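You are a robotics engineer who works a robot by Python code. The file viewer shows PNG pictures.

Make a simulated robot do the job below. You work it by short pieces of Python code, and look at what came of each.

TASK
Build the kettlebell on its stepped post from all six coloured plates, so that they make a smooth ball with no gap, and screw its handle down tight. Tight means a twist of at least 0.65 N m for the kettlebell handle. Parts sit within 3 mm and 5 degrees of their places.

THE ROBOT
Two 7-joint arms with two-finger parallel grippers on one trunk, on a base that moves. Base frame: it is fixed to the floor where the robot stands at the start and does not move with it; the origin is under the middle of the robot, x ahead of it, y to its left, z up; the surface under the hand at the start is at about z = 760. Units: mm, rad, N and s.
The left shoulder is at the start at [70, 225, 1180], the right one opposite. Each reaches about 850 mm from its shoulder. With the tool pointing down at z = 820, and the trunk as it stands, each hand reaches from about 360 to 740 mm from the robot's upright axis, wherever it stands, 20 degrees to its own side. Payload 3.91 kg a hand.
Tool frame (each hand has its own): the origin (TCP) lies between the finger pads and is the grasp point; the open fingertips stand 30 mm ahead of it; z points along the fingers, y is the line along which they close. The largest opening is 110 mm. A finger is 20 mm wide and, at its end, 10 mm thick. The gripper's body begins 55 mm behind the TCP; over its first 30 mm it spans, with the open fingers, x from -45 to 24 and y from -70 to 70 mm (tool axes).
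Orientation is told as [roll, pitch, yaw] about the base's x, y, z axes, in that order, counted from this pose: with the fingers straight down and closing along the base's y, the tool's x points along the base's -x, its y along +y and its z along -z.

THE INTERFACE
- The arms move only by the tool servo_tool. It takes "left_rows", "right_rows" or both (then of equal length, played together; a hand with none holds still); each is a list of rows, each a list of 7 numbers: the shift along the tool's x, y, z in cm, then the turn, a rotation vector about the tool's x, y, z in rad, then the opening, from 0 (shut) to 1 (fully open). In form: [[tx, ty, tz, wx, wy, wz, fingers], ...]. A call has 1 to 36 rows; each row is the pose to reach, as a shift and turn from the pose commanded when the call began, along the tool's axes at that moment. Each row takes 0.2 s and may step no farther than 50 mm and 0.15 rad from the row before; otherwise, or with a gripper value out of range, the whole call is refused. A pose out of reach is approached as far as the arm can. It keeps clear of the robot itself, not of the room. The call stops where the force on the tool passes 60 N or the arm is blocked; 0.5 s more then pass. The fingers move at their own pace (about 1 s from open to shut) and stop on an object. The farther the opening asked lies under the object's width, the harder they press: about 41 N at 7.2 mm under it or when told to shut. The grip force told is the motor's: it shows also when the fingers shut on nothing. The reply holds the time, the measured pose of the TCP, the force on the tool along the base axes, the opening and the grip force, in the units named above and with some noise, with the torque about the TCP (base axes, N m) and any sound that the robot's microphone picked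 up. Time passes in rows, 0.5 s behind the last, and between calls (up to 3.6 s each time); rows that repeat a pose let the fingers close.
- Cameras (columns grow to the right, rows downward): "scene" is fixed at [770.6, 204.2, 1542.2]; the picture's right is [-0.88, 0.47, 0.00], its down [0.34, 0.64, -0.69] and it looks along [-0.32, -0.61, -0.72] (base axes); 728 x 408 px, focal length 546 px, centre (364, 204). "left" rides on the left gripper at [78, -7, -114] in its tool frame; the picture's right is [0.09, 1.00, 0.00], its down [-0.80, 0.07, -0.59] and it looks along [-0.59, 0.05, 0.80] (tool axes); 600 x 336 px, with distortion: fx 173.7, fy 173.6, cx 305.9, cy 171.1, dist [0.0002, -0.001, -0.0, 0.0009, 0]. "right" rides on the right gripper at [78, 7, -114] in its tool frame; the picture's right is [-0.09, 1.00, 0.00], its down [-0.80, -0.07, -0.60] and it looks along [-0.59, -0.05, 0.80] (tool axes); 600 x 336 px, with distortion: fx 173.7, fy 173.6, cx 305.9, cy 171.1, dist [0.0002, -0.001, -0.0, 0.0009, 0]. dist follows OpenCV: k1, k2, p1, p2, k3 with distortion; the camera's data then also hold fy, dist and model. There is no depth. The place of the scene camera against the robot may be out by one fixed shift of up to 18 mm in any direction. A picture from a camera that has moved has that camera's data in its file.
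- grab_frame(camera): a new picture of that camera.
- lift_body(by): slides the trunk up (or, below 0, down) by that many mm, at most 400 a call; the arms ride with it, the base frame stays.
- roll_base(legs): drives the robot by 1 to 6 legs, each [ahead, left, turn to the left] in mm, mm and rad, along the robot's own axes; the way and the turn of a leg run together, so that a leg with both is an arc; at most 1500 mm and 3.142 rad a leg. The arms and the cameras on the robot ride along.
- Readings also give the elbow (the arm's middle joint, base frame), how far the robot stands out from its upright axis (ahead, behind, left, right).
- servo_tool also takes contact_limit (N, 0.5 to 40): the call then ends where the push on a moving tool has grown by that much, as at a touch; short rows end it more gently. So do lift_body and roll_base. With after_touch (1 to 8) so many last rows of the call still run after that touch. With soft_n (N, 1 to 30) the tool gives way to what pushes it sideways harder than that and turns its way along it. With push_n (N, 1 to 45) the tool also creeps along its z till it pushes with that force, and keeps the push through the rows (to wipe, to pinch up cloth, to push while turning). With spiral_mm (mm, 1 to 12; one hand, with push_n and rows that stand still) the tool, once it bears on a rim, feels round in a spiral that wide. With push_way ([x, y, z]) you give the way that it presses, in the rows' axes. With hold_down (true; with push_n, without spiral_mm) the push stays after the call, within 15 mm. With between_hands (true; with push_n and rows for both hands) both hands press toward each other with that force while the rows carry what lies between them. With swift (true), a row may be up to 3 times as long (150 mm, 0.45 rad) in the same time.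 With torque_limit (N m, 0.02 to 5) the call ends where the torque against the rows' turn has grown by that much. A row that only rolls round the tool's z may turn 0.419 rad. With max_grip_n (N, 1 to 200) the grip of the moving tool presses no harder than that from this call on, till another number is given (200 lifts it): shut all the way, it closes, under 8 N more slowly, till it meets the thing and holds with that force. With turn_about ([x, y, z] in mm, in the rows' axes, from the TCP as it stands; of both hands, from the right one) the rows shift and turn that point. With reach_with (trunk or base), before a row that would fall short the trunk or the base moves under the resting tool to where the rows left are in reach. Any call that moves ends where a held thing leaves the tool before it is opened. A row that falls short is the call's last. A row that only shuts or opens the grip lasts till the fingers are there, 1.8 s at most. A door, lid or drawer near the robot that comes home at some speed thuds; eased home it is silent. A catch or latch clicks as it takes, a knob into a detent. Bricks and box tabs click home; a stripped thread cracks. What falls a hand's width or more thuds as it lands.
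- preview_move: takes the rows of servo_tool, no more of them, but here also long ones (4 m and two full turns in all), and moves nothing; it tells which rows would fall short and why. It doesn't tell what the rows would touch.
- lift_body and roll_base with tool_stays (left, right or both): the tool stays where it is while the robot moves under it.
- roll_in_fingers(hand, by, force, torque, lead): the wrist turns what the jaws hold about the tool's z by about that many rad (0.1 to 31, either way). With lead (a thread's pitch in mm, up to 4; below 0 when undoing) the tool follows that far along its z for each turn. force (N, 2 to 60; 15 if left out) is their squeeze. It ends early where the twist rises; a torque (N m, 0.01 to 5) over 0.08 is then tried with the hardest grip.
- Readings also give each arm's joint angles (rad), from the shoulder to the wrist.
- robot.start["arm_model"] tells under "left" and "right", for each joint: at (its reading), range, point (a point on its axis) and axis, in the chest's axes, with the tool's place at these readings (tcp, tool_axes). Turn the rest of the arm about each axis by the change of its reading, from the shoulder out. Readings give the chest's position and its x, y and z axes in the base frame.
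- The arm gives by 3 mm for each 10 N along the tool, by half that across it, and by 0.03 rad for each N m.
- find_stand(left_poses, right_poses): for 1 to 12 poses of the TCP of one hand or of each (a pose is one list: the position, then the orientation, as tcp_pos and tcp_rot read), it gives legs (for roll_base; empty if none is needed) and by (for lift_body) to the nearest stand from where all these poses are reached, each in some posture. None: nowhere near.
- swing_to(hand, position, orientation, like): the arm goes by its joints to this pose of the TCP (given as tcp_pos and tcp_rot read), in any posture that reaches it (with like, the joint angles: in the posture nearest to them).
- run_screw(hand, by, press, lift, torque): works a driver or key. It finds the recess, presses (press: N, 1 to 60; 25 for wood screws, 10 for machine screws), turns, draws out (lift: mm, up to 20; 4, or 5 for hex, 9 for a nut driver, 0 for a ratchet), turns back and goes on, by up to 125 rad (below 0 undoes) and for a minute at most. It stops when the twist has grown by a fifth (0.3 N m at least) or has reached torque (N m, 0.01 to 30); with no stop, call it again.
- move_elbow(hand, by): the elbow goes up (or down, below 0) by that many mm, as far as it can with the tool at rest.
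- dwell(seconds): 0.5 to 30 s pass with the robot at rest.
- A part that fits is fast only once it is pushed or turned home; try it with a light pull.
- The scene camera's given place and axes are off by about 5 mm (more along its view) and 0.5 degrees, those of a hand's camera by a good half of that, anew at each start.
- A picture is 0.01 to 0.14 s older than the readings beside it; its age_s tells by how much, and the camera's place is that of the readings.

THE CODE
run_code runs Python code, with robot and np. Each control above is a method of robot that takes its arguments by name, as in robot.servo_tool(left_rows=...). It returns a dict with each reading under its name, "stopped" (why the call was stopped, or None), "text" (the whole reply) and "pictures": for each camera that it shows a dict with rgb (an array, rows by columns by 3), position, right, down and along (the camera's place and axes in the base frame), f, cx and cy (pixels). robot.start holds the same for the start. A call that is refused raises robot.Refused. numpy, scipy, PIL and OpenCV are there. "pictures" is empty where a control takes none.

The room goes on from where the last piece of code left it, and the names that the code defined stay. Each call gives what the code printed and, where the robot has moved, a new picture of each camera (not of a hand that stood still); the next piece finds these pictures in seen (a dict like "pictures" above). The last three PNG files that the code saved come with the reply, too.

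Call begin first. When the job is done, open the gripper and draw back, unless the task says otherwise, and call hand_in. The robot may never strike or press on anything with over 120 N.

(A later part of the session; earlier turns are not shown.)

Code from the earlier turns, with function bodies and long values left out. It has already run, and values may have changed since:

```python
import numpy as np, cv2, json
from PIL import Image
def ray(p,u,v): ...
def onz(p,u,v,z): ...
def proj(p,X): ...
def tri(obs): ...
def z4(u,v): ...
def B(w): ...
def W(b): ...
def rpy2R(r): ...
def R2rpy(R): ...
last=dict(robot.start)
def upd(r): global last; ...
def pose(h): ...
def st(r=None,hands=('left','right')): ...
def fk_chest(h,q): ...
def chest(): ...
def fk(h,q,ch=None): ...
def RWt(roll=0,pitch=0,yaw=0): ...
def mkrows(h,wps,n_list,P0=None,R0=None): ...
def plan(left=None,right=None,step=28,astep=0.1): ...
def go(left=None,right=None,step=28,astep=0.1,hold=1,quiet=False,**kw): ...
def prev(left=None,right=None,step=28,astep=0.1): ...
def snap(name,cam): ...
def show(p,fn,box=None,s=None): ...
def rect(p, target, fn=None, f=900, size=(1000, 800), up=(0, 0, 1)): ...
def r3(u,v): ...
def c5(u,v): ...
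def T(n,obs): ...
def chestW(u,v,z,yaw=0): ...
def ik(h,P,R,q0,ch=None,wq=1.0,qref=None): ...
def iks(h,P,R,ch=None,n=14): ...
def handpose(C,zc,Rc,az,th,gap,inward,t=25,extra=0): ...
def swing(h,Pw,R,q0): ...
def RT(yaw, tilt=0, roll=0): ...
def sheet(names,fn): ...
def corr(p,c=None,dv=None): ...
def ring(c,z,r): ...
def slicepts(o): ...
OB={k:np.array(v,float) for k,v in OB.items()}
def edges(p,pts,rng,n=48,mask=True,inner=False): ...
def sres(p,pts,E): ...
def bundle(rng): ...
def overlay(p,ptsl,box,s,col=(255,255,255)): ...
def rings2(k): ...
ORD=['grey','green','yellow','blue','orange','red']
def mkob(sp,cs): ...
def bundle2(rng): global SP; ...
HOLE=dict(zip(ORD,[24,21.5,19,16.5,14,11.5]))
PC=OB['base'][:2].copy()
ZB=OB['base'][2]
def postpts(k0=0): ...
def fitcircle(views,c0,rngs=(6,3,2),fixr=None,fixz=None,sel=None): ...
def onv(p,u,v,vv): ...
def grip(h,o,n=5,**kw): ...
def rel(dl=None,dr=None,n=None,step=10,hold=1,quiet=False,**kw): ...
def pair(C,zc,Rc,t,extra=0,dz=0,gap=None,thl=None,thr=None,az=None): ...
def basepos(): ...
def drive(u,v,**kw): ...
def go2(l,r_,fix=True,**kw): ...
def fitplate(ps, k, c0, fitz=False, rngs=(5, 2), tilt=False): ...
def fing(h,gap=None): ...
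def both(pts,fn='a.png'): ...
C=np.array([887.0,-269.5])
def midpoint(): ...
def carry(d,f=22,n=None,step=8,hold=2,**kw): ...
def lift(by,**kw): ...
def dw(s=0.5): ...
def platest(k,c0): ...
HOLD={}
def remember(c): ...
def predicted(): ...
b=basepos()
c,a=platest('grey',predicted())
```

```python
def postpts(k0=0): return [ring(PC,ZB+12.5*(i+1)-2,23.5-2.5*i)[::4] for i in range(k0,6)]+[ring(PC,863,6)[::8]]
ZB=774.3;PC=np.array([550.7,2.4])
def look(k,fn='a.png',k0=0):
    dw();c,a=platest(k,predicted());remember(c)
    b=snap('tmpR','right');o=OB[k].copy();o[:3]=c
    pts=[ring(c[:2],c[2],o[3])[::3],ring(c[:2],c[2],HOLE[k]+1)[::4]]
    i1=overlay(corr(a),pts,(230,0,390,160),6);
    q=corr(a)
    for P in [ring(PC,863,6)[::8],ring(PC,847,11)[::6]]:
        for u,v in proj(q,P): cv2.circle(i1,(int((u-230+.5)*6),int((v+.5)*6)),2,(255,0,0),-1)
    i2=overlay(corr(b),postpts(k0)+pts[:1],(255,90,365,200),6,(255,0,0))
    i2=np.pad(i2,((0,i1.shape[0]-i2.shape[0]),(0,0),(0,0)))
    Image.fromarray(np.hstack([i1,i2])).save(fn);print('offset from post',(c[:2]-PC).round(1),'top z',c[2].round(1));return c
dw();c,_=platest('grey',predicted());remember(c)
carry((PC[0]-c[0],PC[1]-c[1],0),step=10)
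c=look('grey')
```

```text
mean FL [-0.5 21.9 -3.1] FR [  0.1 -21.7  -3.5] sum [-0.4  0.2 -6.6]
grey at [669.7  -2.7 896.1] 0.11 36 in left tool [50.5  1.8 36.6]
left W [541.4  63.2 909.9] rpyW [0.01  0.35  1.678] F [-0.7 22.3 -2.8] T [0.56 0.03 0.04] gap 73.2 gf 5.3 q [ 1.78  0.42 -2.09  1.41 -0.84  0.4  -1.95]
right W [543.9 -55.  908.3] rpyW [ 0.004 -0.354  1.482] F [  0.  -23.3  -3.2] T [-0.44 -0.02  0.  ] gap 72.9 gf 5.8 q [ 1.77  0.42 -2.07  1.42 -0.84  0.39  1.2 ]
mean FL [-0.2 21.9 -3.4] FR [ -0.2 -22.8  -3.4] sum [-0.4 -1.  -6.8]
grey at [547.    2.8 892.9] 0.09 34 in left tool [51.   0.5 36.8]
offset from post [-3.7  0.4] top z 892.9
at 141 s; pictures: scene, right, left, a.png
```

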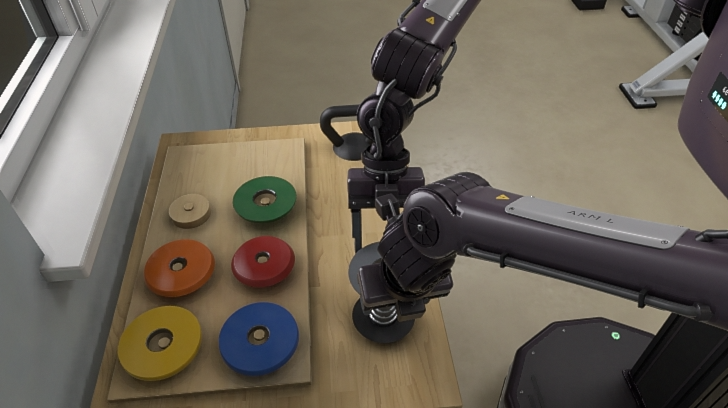

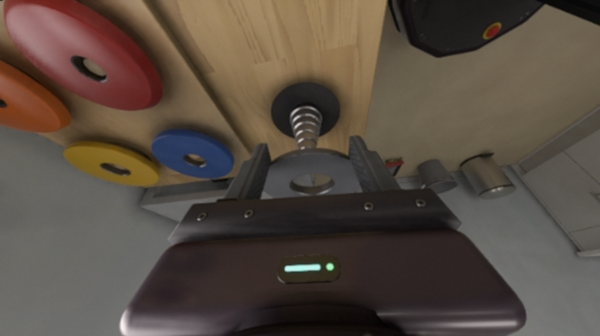

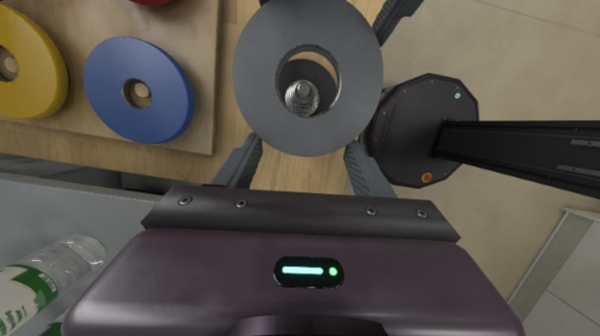

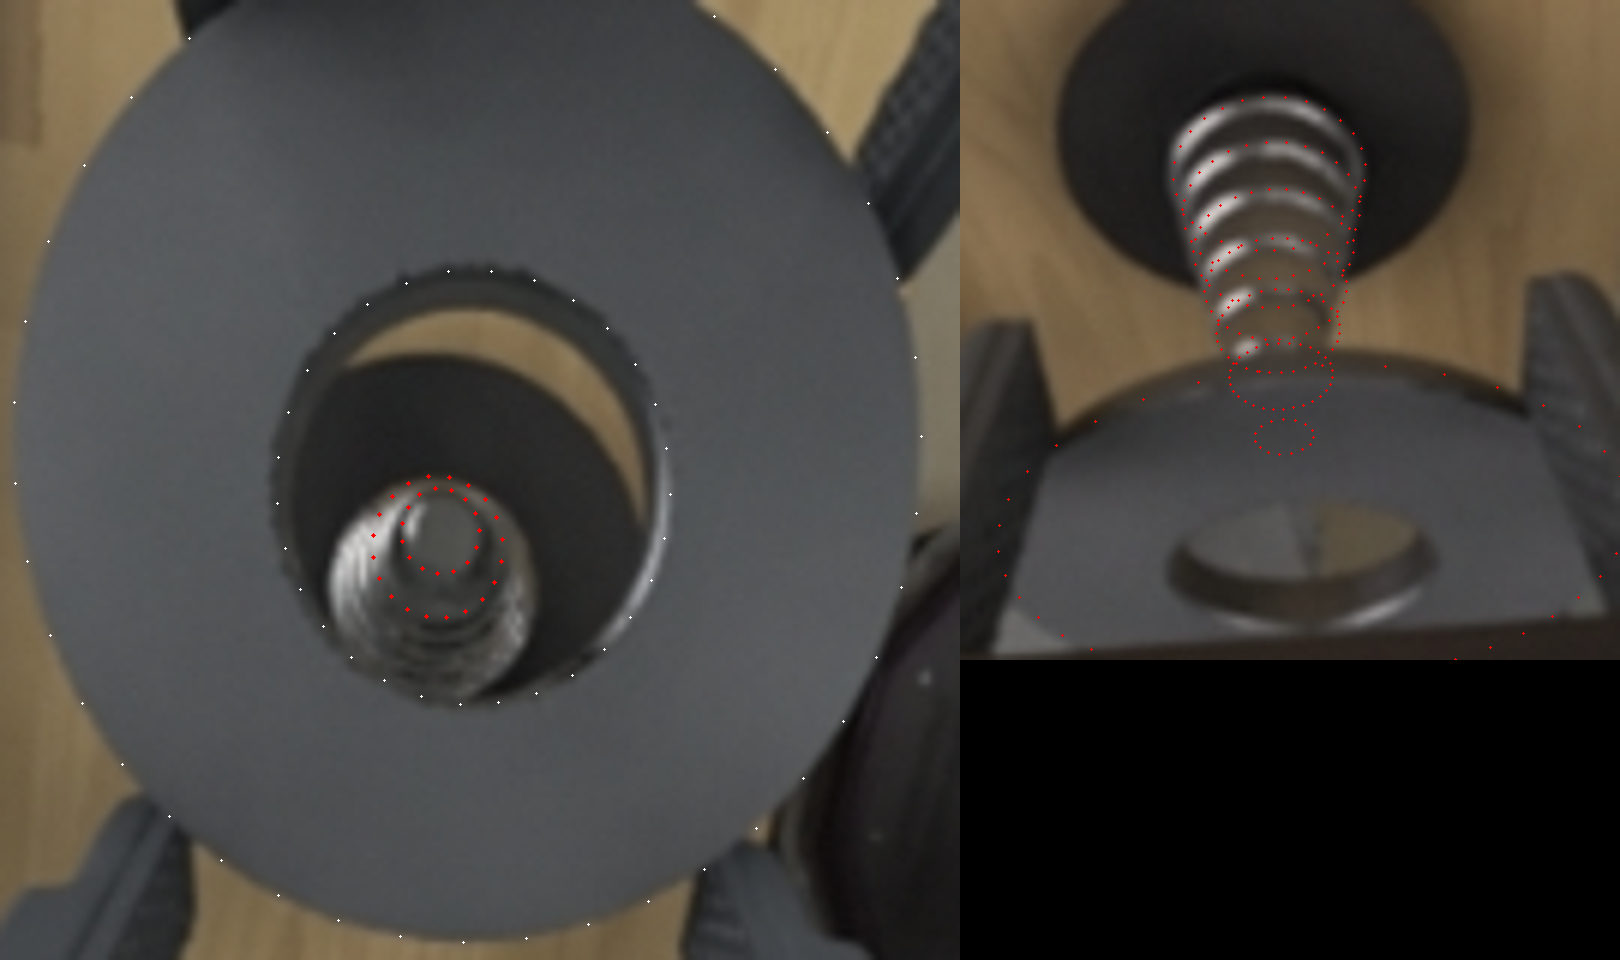

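```python
carry((3.7,-0.4,-15),step=5)
lift(-55)
c=look('grey')
```

```text
left W [546.1  62.5 894.5] rpyW [0.01  0.35  1.678] F [-0.3 22.3 -3.1] T [0.5  0.09 0.09] gap 73.5 gf 5.7 q [ 1.75  0.4  -2.1   1.38 -0.82  0.4  -1.96]
right W [548.1 -55.6 893.5] rpyW [ 0.002 -0.354  1.483] F [ -0.1 -21.6  -3.6] T [-0.45 -0.04 -0.02] gap 72.9 gf 5.2 q [ 1.74  0.4  -2.08  1.38 -0.82  0.38  1.18]
left W [544.3  60.2 841.9] rpyW [0.008 0.35  1.676] F [-1.1 21.9 -3.5] T [0.48 0.05 0.06] gap 73.5 gf 5.9 q [ 1.75  0.4  -2.1   1.38 -0.81  0.4  -1.96]
right W [546.2 -55.6 839.3] rpyW [ 0.002 -0.354  1.483] F [  0.1 -22.2  -3.9] T [-0.46 -0.03 -0.04] gap 73.0 gf 6.2 q [ 1.74  0.4  -2.08  1.38 -0.82  0.38  1.18]
chest z 1158.9
mean FL [ 0.2 22.  -3.3] FR [  0.3 -22.1  -3.4] sum [ 0.5 -0.  -6.7]
grey at [551.2   1.8 823.2] 0.1 35 in left tool [51.6  1.  36.9]
offset from post [ 0.5 -0.6] top z 823.2
at 144 s; pictures: scene, right, left, a.png
```

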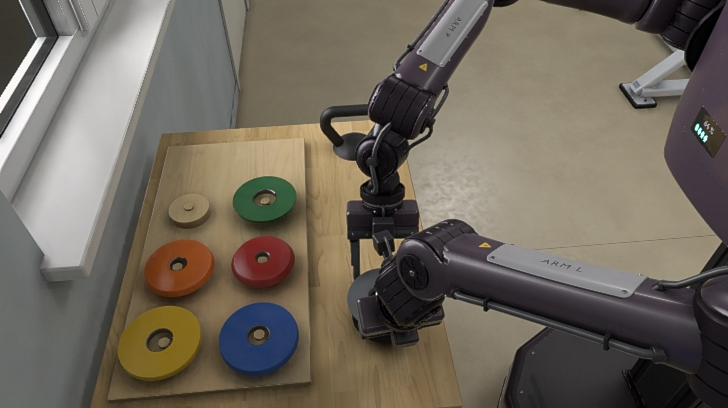

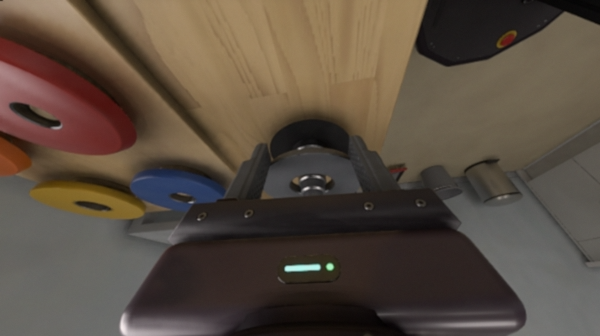

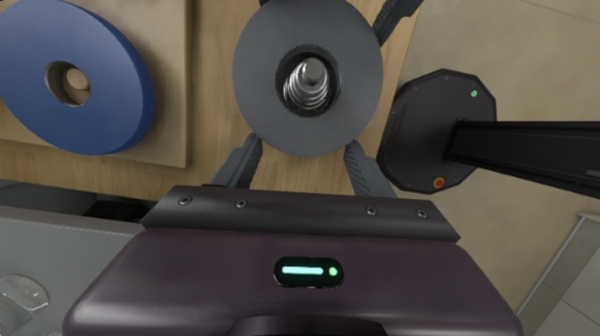

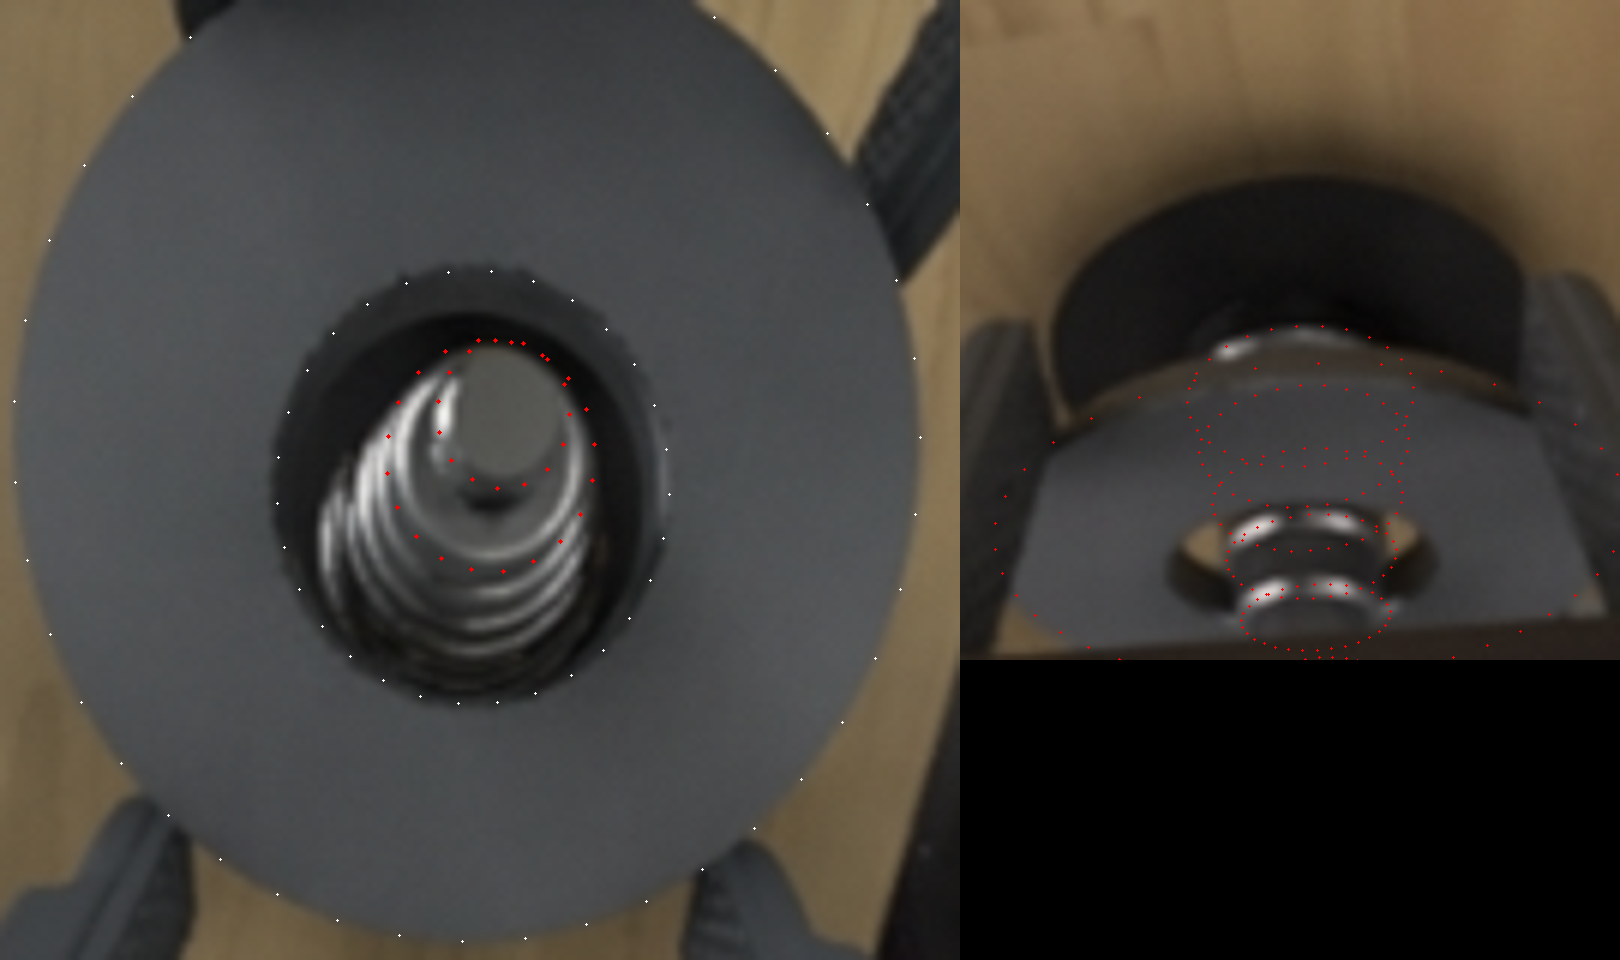

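```python
def settle(zseat,wt,step=2.5,maxn=10):
    for i in range(maxn):
        upd(robot.lift_body(by=-step));FL,FR=dw(0.5);c=predicted();print('   plate',(c[:2]-PC).round(1),'above seat',round(c[2]-zseat,1))
        if (FL+FR)[2]>-wt*0.2 or np.linalg.norm((FL+FR)[:2])>10: break
lift(-21);dw();print(predicted())
settle(ZB+12.5,6.5)
c=look('grey')
```

```text
left W [546.1  63.1 819.8] rpyW [0.01  0.35  1.676] F [ 0.2 22.2 -3.2] T [0.54 0.05 0.01] gap 73.5 gf 6.1 q [ 1.75  0.4  -2.1   1.38 -0.82  0.4  -1.96]
right W [547.4 -55.3 818.9] rpyW [ 1.000e-03 -3.540e-01  1.484e+00] F [  0.4 -22.8  -2.6] T [-0.48  0.02 -0.01] gap 73.0 gf 5.7 q [ 1.74  0.4  -2.08  1.38 -0.83  0.38  1.18]
chest z 1136.3
mean FL [ 0.1 23.  -3.8] FR [  0. -23.  -3.] sum [ 0.1  0.  -6.8]
[551.42894339   2.13103513 802.46171314]
mean FL [-0.5 21.9 -2.9] FR [  0.4 -22.   -3. ] sum [-0.1 -0.1 -5.9]
   plate [ 0.7 -1.2] above seat 12.7
mean FL [ 0.7 22.1 -3.2] FR [ -0.5 -22.8  -3.1] sum [ 0.2 -0.7 -6.3]
   plate [-0.4 -1.3] above seat 10.0
mean FL [-0.5 22.  -2.7] FR [  0.7 -22.   -2.8] sum [ 0.2 -0.  -5.5]
   plate [ 0.8 -1.2] above seat 7.5
mean FL [-0.3 21.4 -3.1] FR [  0.2 -22.2  -3.1] sum [-0.2 -0.9 -6.2]
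   plate [-0.2 -1.9] above seat 3.7
mean FL [-0.9 21.9 -3.6] FR [ -0.2 -21.9  -3. ] sum [-1.1  0.  -6.6]
   plate [ 0.9 -2.7] above seat 2.6
mean FL [-1.3 22.8 -3.5] FR [ -0.5 -22.6  -2.9] sum [-1.8  0.1 -6.4]
   plate [ 0.3 -1.3] above seat -0.5
mean FL [-1.5 22.6 -0.2] FR [ -0.3 -21.6  -2.6] sum [-1.8  1.  -2.8]
   plate [-0.2 -0.8] above seat 0.0
mean FL [-1.8 23.   1.4] FR [ -0.7 -23.4   0.6] sum [-2.6 -0.4  2. ]
   plate [ 0.3 -2.7] above seat -1.6
mean FL [-1.7 23.1  1.4] FR [ -0.6 -23.7   1.3] sum [-2.3 -0.6  2.7]
grey at [551.3   2.3 785.8] 0.09 38 in left tool [49.4  0.4 35.4]
offset from post [ 0.6 -0.1] top z 785.8
at 155 s; pictures: scene, right, left, a.png
```

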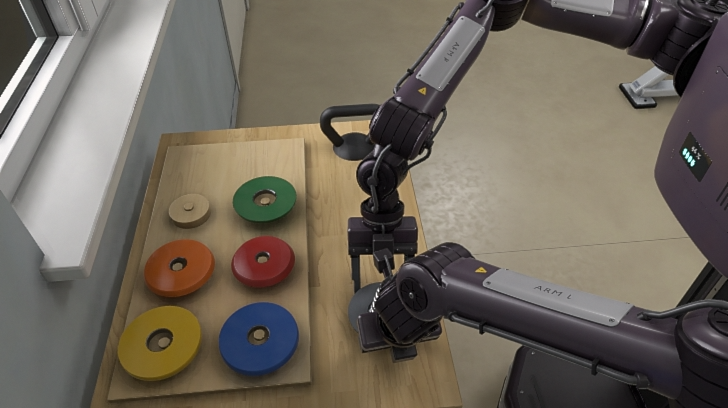

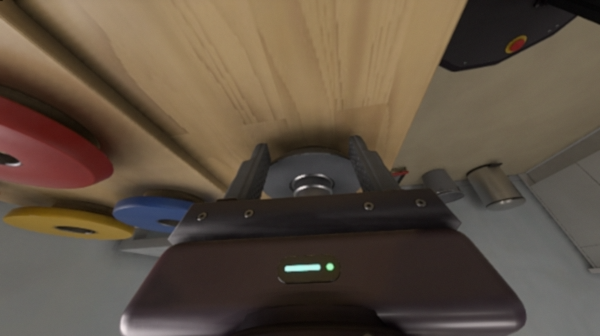

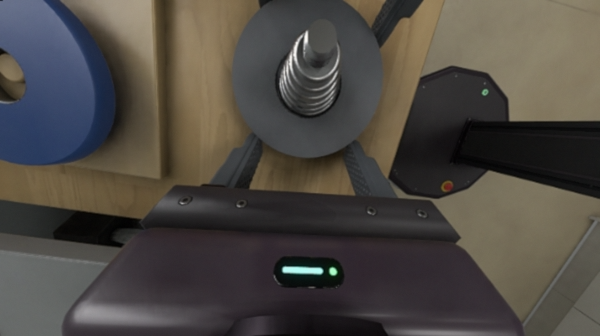

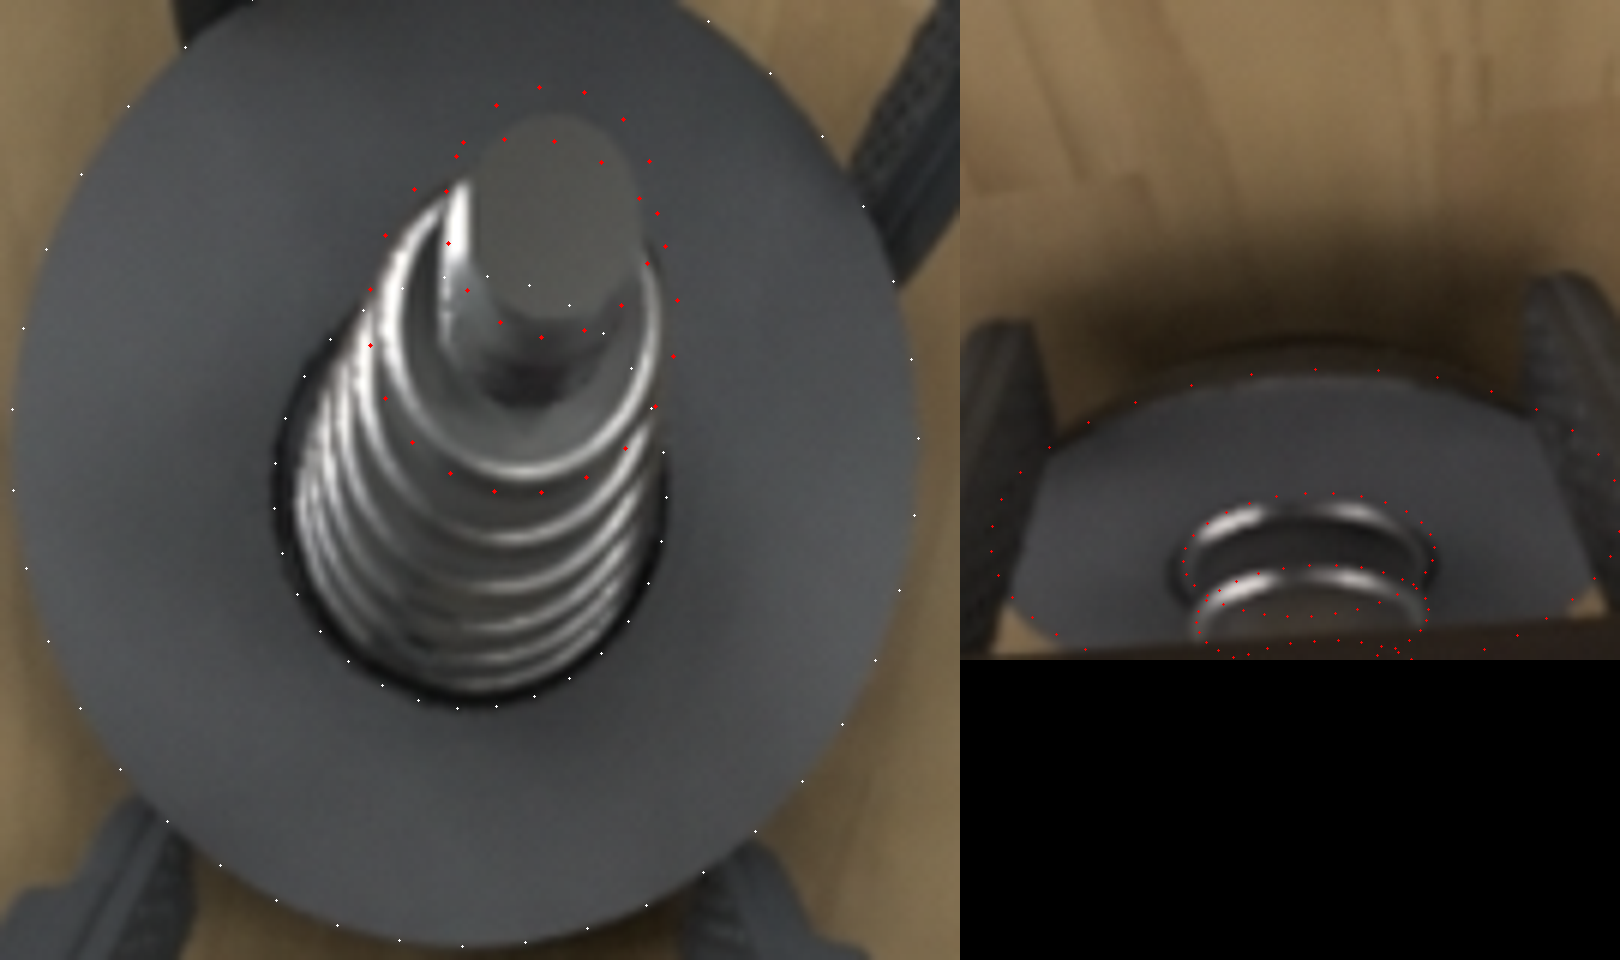

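```python
rel(dl=(0,7,0),dr=(0,-7,0),step=1.5,hold=1)
rel(dl=(0,13,0),dr=(0,-13,0),step=4,hold=1)
rel(dl=(0,0,110),dr=(0,0,110),step=20)
a=snap('s1','left');print(fitplate([a],'grey',[*PC,786],True))
p=snap('tmp','scene');show(p,'a.png',(320,250,450,370),8)
```

```text
left W [546.2  61.1 801.4] rpyW [0.005 0.369 1.667] F [-0.5  8.8 -1.2] T [ 0.22 -0.09  0.05] gap 73.3 gf 5.8 q [ 1.75  0.42 -2.1   1.39 -0.8   0.41 -1.96]
right W [547.3 -56.7 800.3] rpyW [-0.002 -0.373  1.487] F [-0.2 -8.5 -2.1] T [-0.21 -0.07 -0.11] gap 72.7 gf 6.5 q [ 1.74  0.42 -2.07  1.39 -0.81  0.38  1.18]
left W [547.8  71.5 801.6] rpyW [0.005 0.383 1.659] F [-0.4  1.  -0.2] T [-0.   -0.02  0.01] gap 72.2 gf 0.0 q [ 1.76  0.44 -2.1   1.39 -0.8   0.42 -1.99]
right W [549.1 -65.7 800.9] rpyW [ 0.    -0.387  1.494] F [-0.9  0.5 -1.2] T [0.   0.   0.01] gap 71.6 gf 0.0 q [ 1.74  0.44 -2.08  1.39 -0.81  0.4   1.15]
left W [548.3  72.1 910.5] rpyW [0.005 0.383 1.659] F [-0.3  0.1  1.2] T [0.01 0.   0.03] gap 72.2 gf 0.0 q [ 1.96  0.48 -2.04  1.45 -0.96  0.55 -1.96]
right W [547.9 -63.1 912. ] rpyW [-0.002 -0.387  1.494] F [-0.5  0.3  0.1] T [ 0.    0.   -0.02] gap 71.6 gf 0.1 q [ 1.94  0.48 -2.    1.46 -0.97  0.52  1.2 ]
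(array([552.30064475,   2.8753871 , 785.45638546]), 0.08, 48)
at 160 s; pictures: scene, right, left, a.png
```

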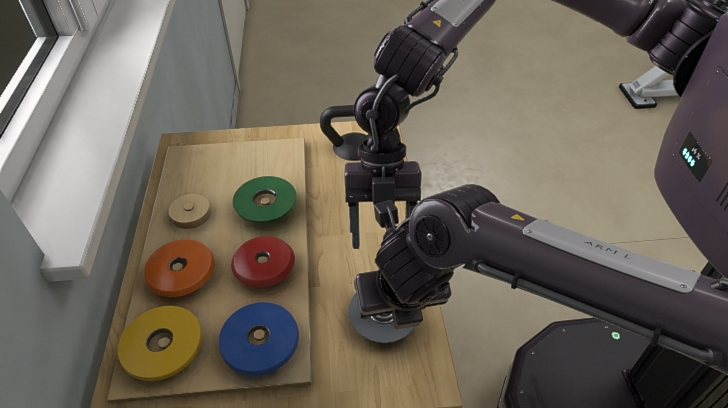

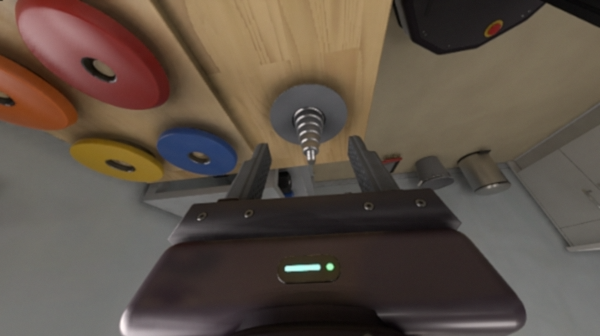

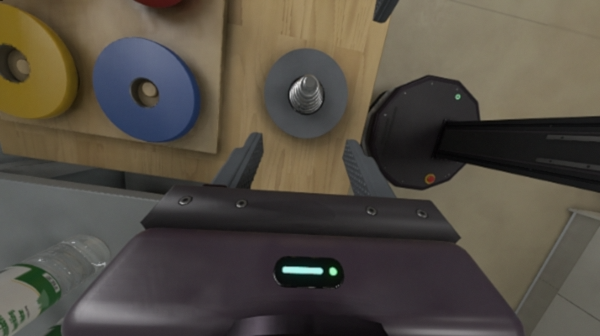

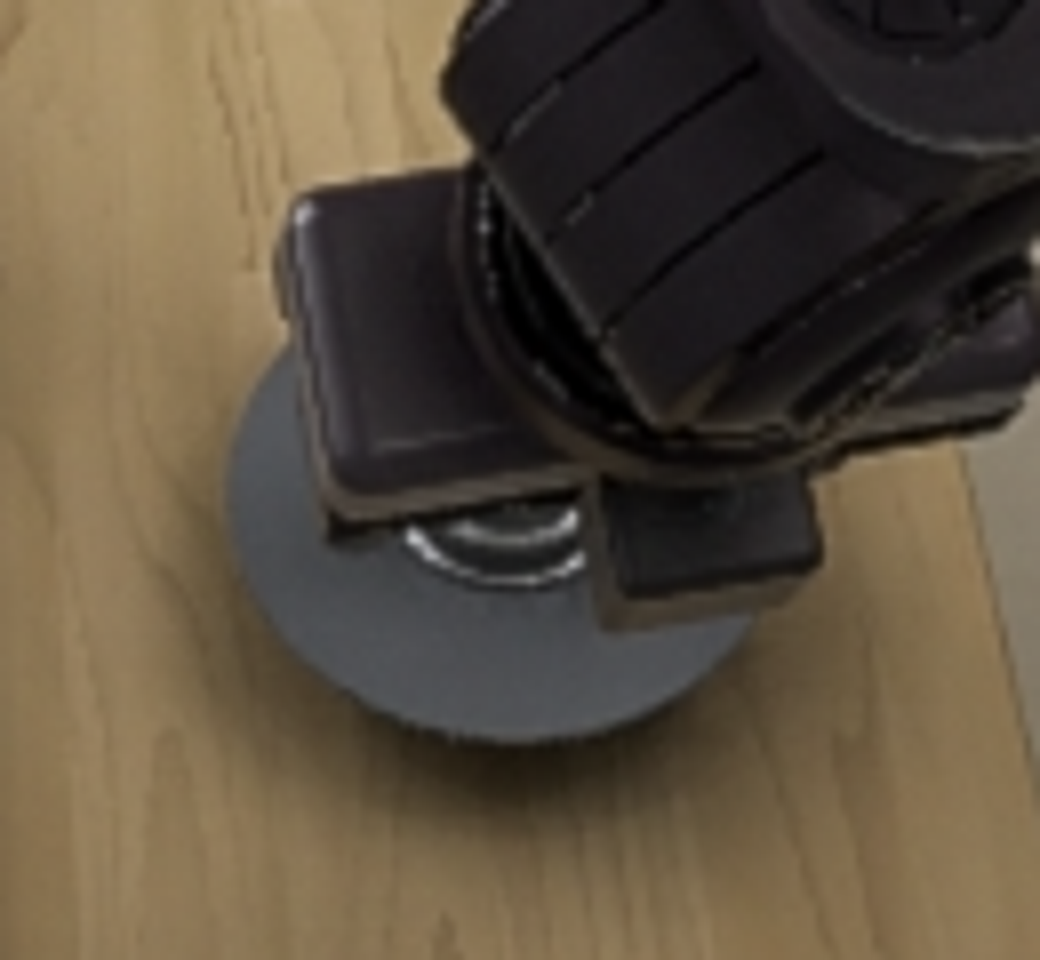

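```python
def camframe(a):
    q=corr(a);return q['position'],np.stack([q['right'],q['down'],q['along']],1)
def remember(c,a=None):
    a=a or snap('tmp','left');o,A=camframe(a);HOLD['c']=A.T@(B(c)-o)
def predicted():
    o,A=camframe(snap('tmp','left'));return W(o+A@HOLD['c'])
def platest(k,c0):
    a=snap('tmp','left');c,e,n=fitplate([a],k,c0,True,rngs=(7,3,2));o,A=camframe(a)
    print(k,'at',c.round(1),e,n,'in cam',(A.T@(B(c)-o)).round(1));return c,a
ZR=801.8
def hover(k,t):
    C=OB[k][:2];l,r_=pair(C,ZR-12.5,OB[k][4],t,extra=10,dz=45)
    go(left=l,right=r_,hold=2)
    c,a=platest(k,[*C,ZR]);c2=fitplate([a],k,[*c[:2],ZR]);print(c2);return c2[0]
def straddle(k,C,t):
    l,r_=pair(C[:2],ZR-12.5,OB[k][4],t,extra=8)
    r=go(left=l,right=r_,step=10,contact_limit=6,hold=2)
    print('err',(W(pose('left')[0])-l[0]).round(1),(W(pose('right')[0])-r_[0]).round(1))
    for h in('left','right'):
        a=snap('tmp',h);o=np.array(a['position']);P,R=pose(h);print(h,'tcp by camera',W(o-R@[78,-7 if h=='left' else 7,-114]).round(1))
    return r
drive(172,-264)
c=hover('green',25)
straddle('green',c,25)
```

```text
left W [ 741.3 -181.8  909.9] rpyW [0.006 0.386 1.651] F [ 0.  -0.5 -0.6] T [0.01 0.02 0.01] gap 72.2 gf 0.0 q [ 1.95  0.48 -2.03  1.45 -0.95  0.55 -1.96]
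right W [ 740.5 -317.7  911.4] rpyW [ 0.    -0.387  1.488] F [-0.9 -0.7  0.3] T [ 0.02  0.01 -0.02] gap 71.6 gf 0.1 q [ 1.94  0.48 -2.    1.46 -0.97  0.52  1.2 ]
base [ 1.66914e+02 -2.55132e+02  6.00000e-03] chest z 1115.5
left W [ 742.  -190.5  853.8] rpyW [-0.003  0.385  1.649] F [-0.  -0.8 -1. ] T [-0.01 -0.    0.01] gap 72.2 gf 0.1 q [ 1.84  0.45 -2.06  1.42 -0.87  0.46 -1.97]
right W [ 742.2 -336.9  854.7] rpyW [-1.000e-03 -3.870e-01  1.488e+00] F [-0.5  0.2 -0.4] T [-0.01 -0.01 -0.03] gap 71.6 gf 0.0 q [ 1.84  0.51 -2.04  1.44 -0.9   0.46  1.14]
  >> ["left joints allow a turn about the tool's z of: [1.396, -5.236]", "right joints allow a turn about the tool's z of: [2.094, -4.363]"]
green at [ 747.4 -262.9  802.7] 0.06 45 in cam [  1.  -88.2 165.9]
(array([ 747.38553654, -263.28616125,  801.8       ]), 0.3, 45)
left W [ 742.7 -191.1  808.4] rpyW [-0.003  0.385  1.649] F [ 0.  -0.3  0.1] T [-0.03  0.01  0.02] gap 72.2 gf 0.2 q [ 1.75  0.43 -2.08  1.38 -0.81  0.42 -1.99]
right W [ 743.4 -336.3  806.9] rpyW [ 0.003 -0.381  1.496] F [-0.3  0.9  1.3] T [-0.    0.01  0.01] gap 71.6 gf 0.1 q [ 1.75  0.47 -2.08  1.39 -0.83  0.42  1.11]
  >> ["left joints allow a turn about the tool's z of: [1.396, -5.411]", "right joints allow a turn about the tool's z of: [2.269, -4.363]"]
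err [ 0.3  1.1 -0.3] [ 1.1 -1.9 -1.8]
left tcp by camera [ 742.6 -191.4  807.8]
right tcp by camera [ 744.  -333.5  808. ]
at 166 s; pictures: scene, right, left
```

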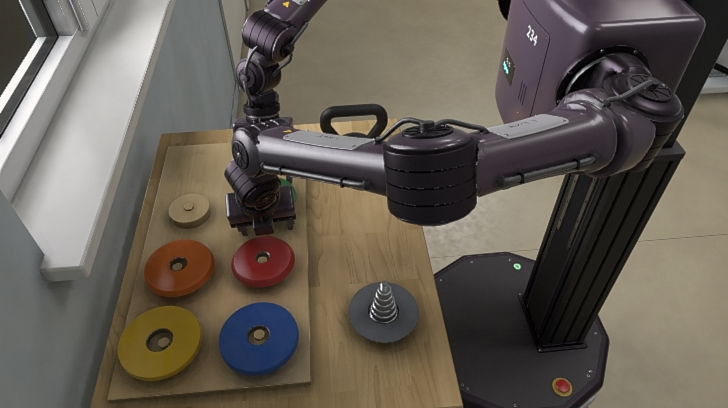

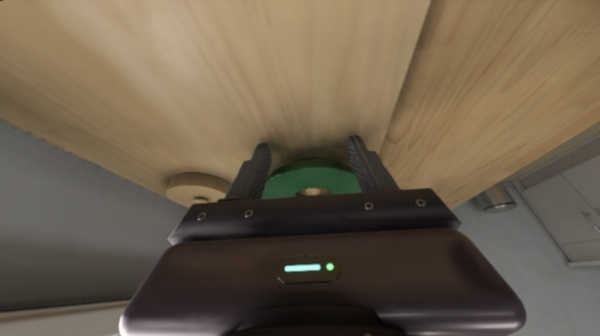

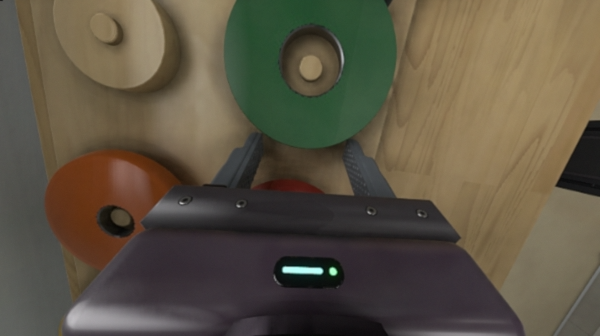

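```python
def take(k,C,f=24):
    rel(dl=(0,-8.5,0),dr=(0,8.5,0),step=1.5,hold=2)
    carry((0,0,0),f=f,n=4)
    c0,a=platest(k,[*C[:2],ZR]);remember(c0,a)
    lift(10);FL,FR=dw(1.0)
    c,a=platest(k,predicted());remember(c,a)
    return c,-(FL+FR)[2]
c,wt=take('green',c)
```

```text
left W [ 742.6 -200.   809.3] rpyW [-0.003  0.385  1.649] F [ 0.2 -0.7 -0.1] T [ 0.02 -0.02  0.01] gap 72.2 gf 0.1 q [ 1.75  0.41 -2.07  1.37 -0.81  0.41 -1.98]
right W [ 744.2 -325.8  806.4] rpyW [ 0.003 -0.381  1.496] F [-0.7 -0.7 -0.1] T [-0.01 -0.01  0.  ] gap 71.6 gf 0.1 q [ 1.74  0.45 -2.07  1.38 -0.83  0.41  1.12]
left W [ 744.8 -203.3  807.1] rpyW [0.006 0.36  1.654] F [-2.4 23.7  0.7] T [ 0.28  0.03 -0.3 ] gap 73.3 gf 5.2 q [ 1.75  0.38 -2.08  1.34 -0.83  0.42 -1.97]
right W [ 743.9 -323.4  807.8] rpyW [ 0.002 -0.358  1.487] F [ -2.2 -24.3   1.2] T [-0.25  0.01  0.17] gap 72.7 gf 3.6 q [ 1.74  0.43 -2.06  1.36 -0.85  0.41  1.13]
green at [ 749.1 -262.7  802.9] 0.09 31 in cam [  2.6 -65.4 122.3]
left W [ 743.5 -203.7  815.6] rpyW [0.004 0.354 1.657] F [-1.4 24.4 -3.7] T [ 0.35  0.01 -0.29] gap 73.3 gf 4.3 q [ 1.75  0.37 -2.08  1.35 -0.83  0.42 -1.96]
right W [ 743.6 -323.1  813.2] rpyW [ 0.005 -0.354  1.487] F [  0.  -24.3  -3.5] T [-0.36 -0.02  0.23] gap 72.7 gf 4.1 q [ 1.74  0.43 -2.07  1.36 -0.86  0.4   1.14]
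chest z 1125.5
mean FL [-0.4 24.5 -4.1] FR [  0.5 -24.7  -4. ] sum [ 0.1 -0.2 -8.2]
green at [ 748.9 -263.5  809.3] 0.12 31 in cam [  2.7 -65.2 122.1]
at 171 s; pictures: scene, right, left
```

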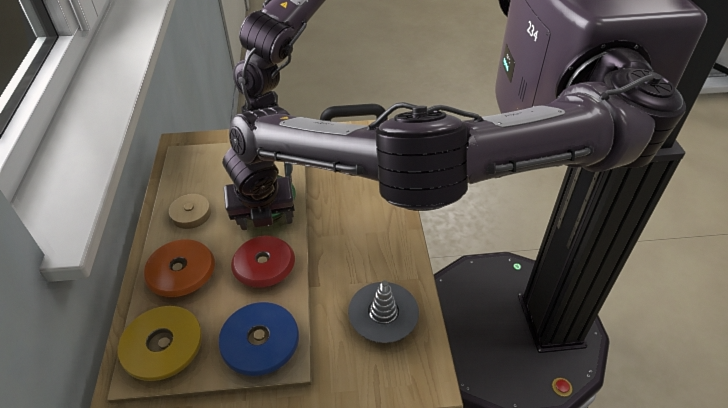

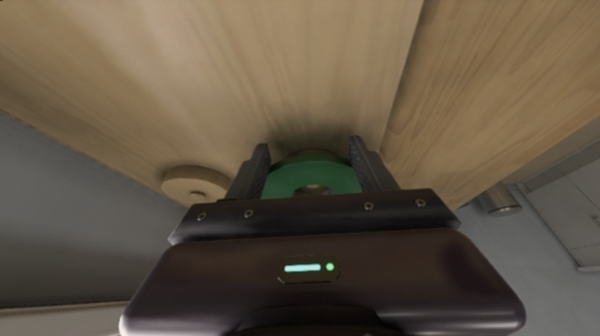

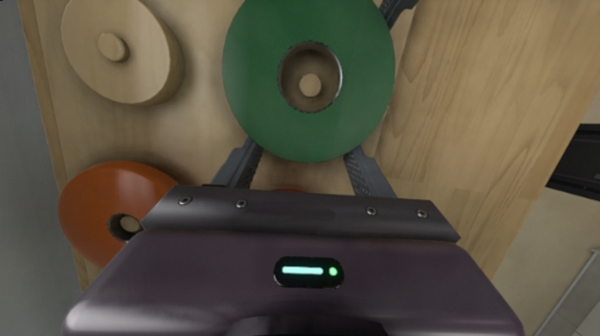

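```python
def look(k,fn='a.png',k0=0):
    dw();c,a=platest(k,predicted());remember(c,a)
    b=snap('tmpR','right');o=OB[k].copy();o[:3]=c
    pts=[ring(c[:2],c[2],o[3])[::3],ring(c[:2],c[2],HOLE[k]+1)[::4]]
    i1=overlay(corr(a),pts,(215,0,405,170),5);q=corr(a)
    for P in [ring(PC,863,5)[::8],ring(PC,846.5,10.5)[::6]]:
        for u,v in proj(q,P): cv2.circle(i1,(int((u-215+.5)*5),int((v+.5)*5)),2,(255,0,0),-1)
    i2=overlay(corr(b),postpts(k0)+pts[:1],(245,60,375,200),5,(255,0,0))
    i2=np.pad(i2,((0,i1.shape[0]-i2.shape[0]),(0,0),(0,0)))
    Image.fromarray(np.hstack([i1,i2])).save(fn);print('offset from post',(c[:2]-PC).round(1),'top z',c[2].round(1));return c
PC=np.array([551.2,2.6])
lift(903-c[2]);dw();c=predicted()
b=basepos();drive(b[0]+PC[0]-c[0],b[1]+PC[1]-c[1])
c=look('green',k0=1)
```

```text
left W [ 745.6 -202.9  908.2] rpyW [0.007 0.354 1.656] F [-0.9 23.6 -5.5] T [ 0.33  0.02 -0.26] gap 73.3 gf 5.0 q [ 1.74  0.38 -2.07  1.35 -0.84  0.41 -1.97]
right W [ 745.4 -323.   905.4] rpyW [ 0.005 -0.353  1.485] F [  0.6 -23.9  -4.3] T [-0.37  0.01  0.17] gap 72.6 gf 4.6 q [ 1.74  0.43 -2.06  1.37 -0.86  0.4   1.14]
chest z 1219.2
mean FL [-0.7 23.7 -4.1] FR [  1.2 -23.5  -4.6] sum [ 0.6  0.2 -8.8]
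left W [547.8  63.6 908.2] rpyW [0.006 0.357 1.657] F [-0.6 22.8 -4.1] T [ 0.4   0.   -0.26] gap 73.2 gf 4.1 q [ 1.74  0.38 -2.07  1.35 -0.84  0.41 -1.97]
right W [549.  -55.8 907.9] rpyW [ 0.003 -0.352  1.485] F [  0.2 -23.7  -4.6] T [-0.38 -0.    0.23] gap 72.6 gf 4.3 q [ 1.74  0.43 -2.06  1.36 -0.86  0.4   1.13]
base [-2.6805e+01  1.4003e+01  5.0000e-03] chest z 1217.5
mean FL [ 0.3 23.1 -4.2] FR [ -0.1 -23.7  -4.3] sum [ 0.2 -0.5 -8.5]
green at [554.3   3.3 903.2] 0.08 30 in cam [  2.6 -65.  122. ]
offset from post [3.1 0.7] top z 903.2
at 186 s; pictures: scene, right, left, a.png
```

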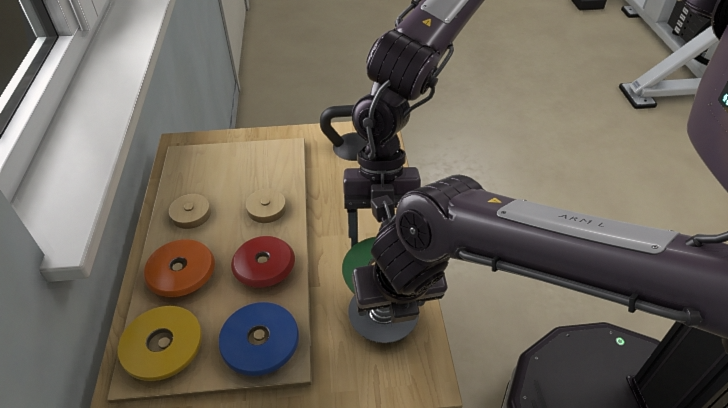

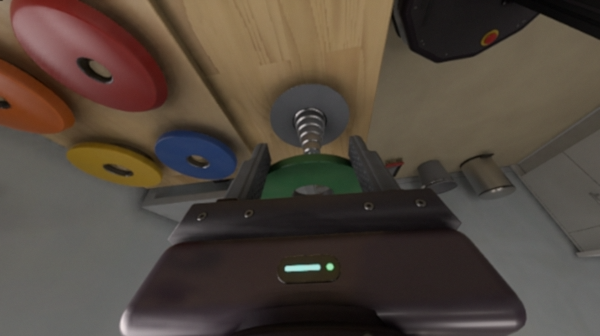

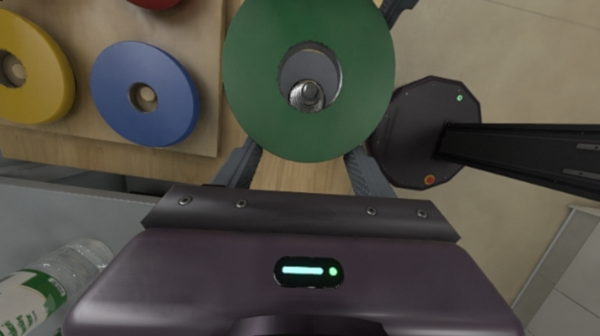

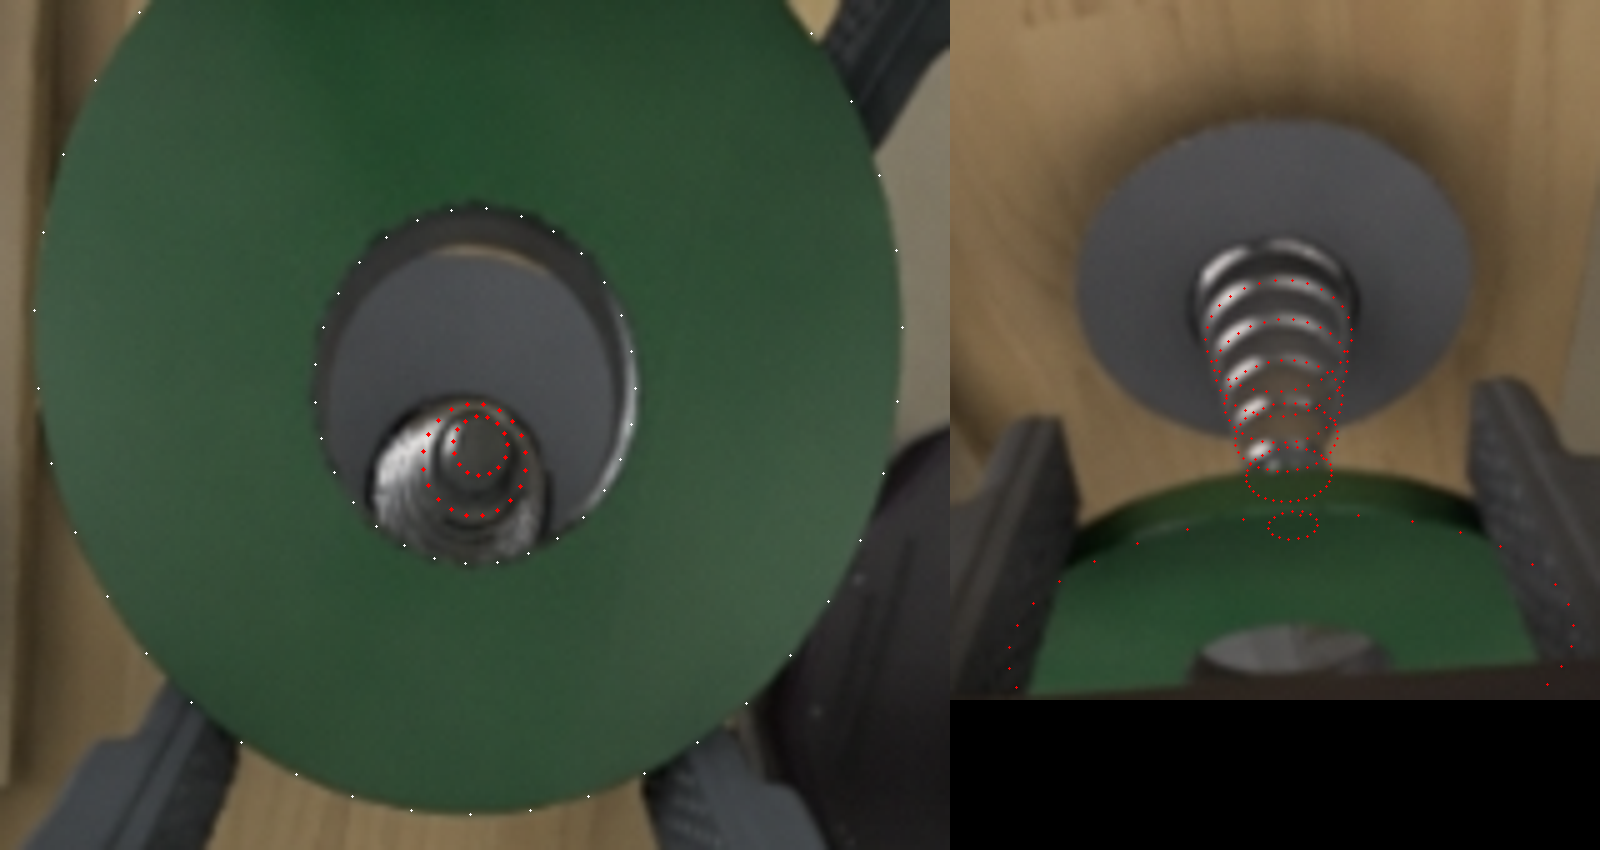

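```python
Z1=785.8
def zseat(k): return Z1+12.5*ORD.index(k)
carry((PC[0]-c[0],PC[1]-c[1],-12),f=24,step=4);dw();c=predicted();print(c)
lift(zseat('green')+28-c[2])
c=look('green',k0=1)
```

```text
left W [545.5  63.1 895.3] rpyW [0.008 0.353 1.654] F [-0.  24.  -3.5] T [ 0.36  0.05 -0.24] gap 73.2 gf 5.1 q [ 1.72  0.38 -2.08  1.35 -0.83  0.39 -1.97]
right W [547.1 -58.9 893.4] rpyW [ 0.006 -0.354  1.483] F [  0.6 -23.8  -4.5] T [-0.34  0.01  0.18] gap 72.6 gf 4.8 q [ 1.72  0.43 -2.06  1.37 -0.84  0.38  1.13]
mean FL [-1.1 23.7 -4.1] FR [  0.6 -23.8  -4.4] sum [-0.5 -0.1 -8.5]
[550.47937413   1.632642   889.94316436]
left W [545.8  61.6 832.6] rpyW [0.008 0.353 1.654] F [-1.1 24.6 -4.8] T [ 0.4   0.07 -0.27] gap 73.2 gf 4.8 q [ 1.73  0.38 -2.08  1.35 -0.83  0.4  -1.97]
right W [546.6 -58.4 832.8] rpyW [ 0.006 -0.354  1.483] F [  0.5 -24.2  -4.6] T [-0.32 -0.04  0.2 ] gap 72.7 gf 4.8 q [ 1.72  0.43 -2.07  1.37 -0.84  0.39  1.13]
chest z 1153.6
mean FL [-0.5 24.7 -4.2] FR [  0.3 -24.4  -4.6] sum [-0.2  0.3 -8.7]
green at [550.3   3.5 827.1] 0.11 31 in cam [  2.7 -65.  122.1]
offset from post [-0.9  0.9] top z 827.1
at 189 s; pictures: scene, right, left, a.png
```

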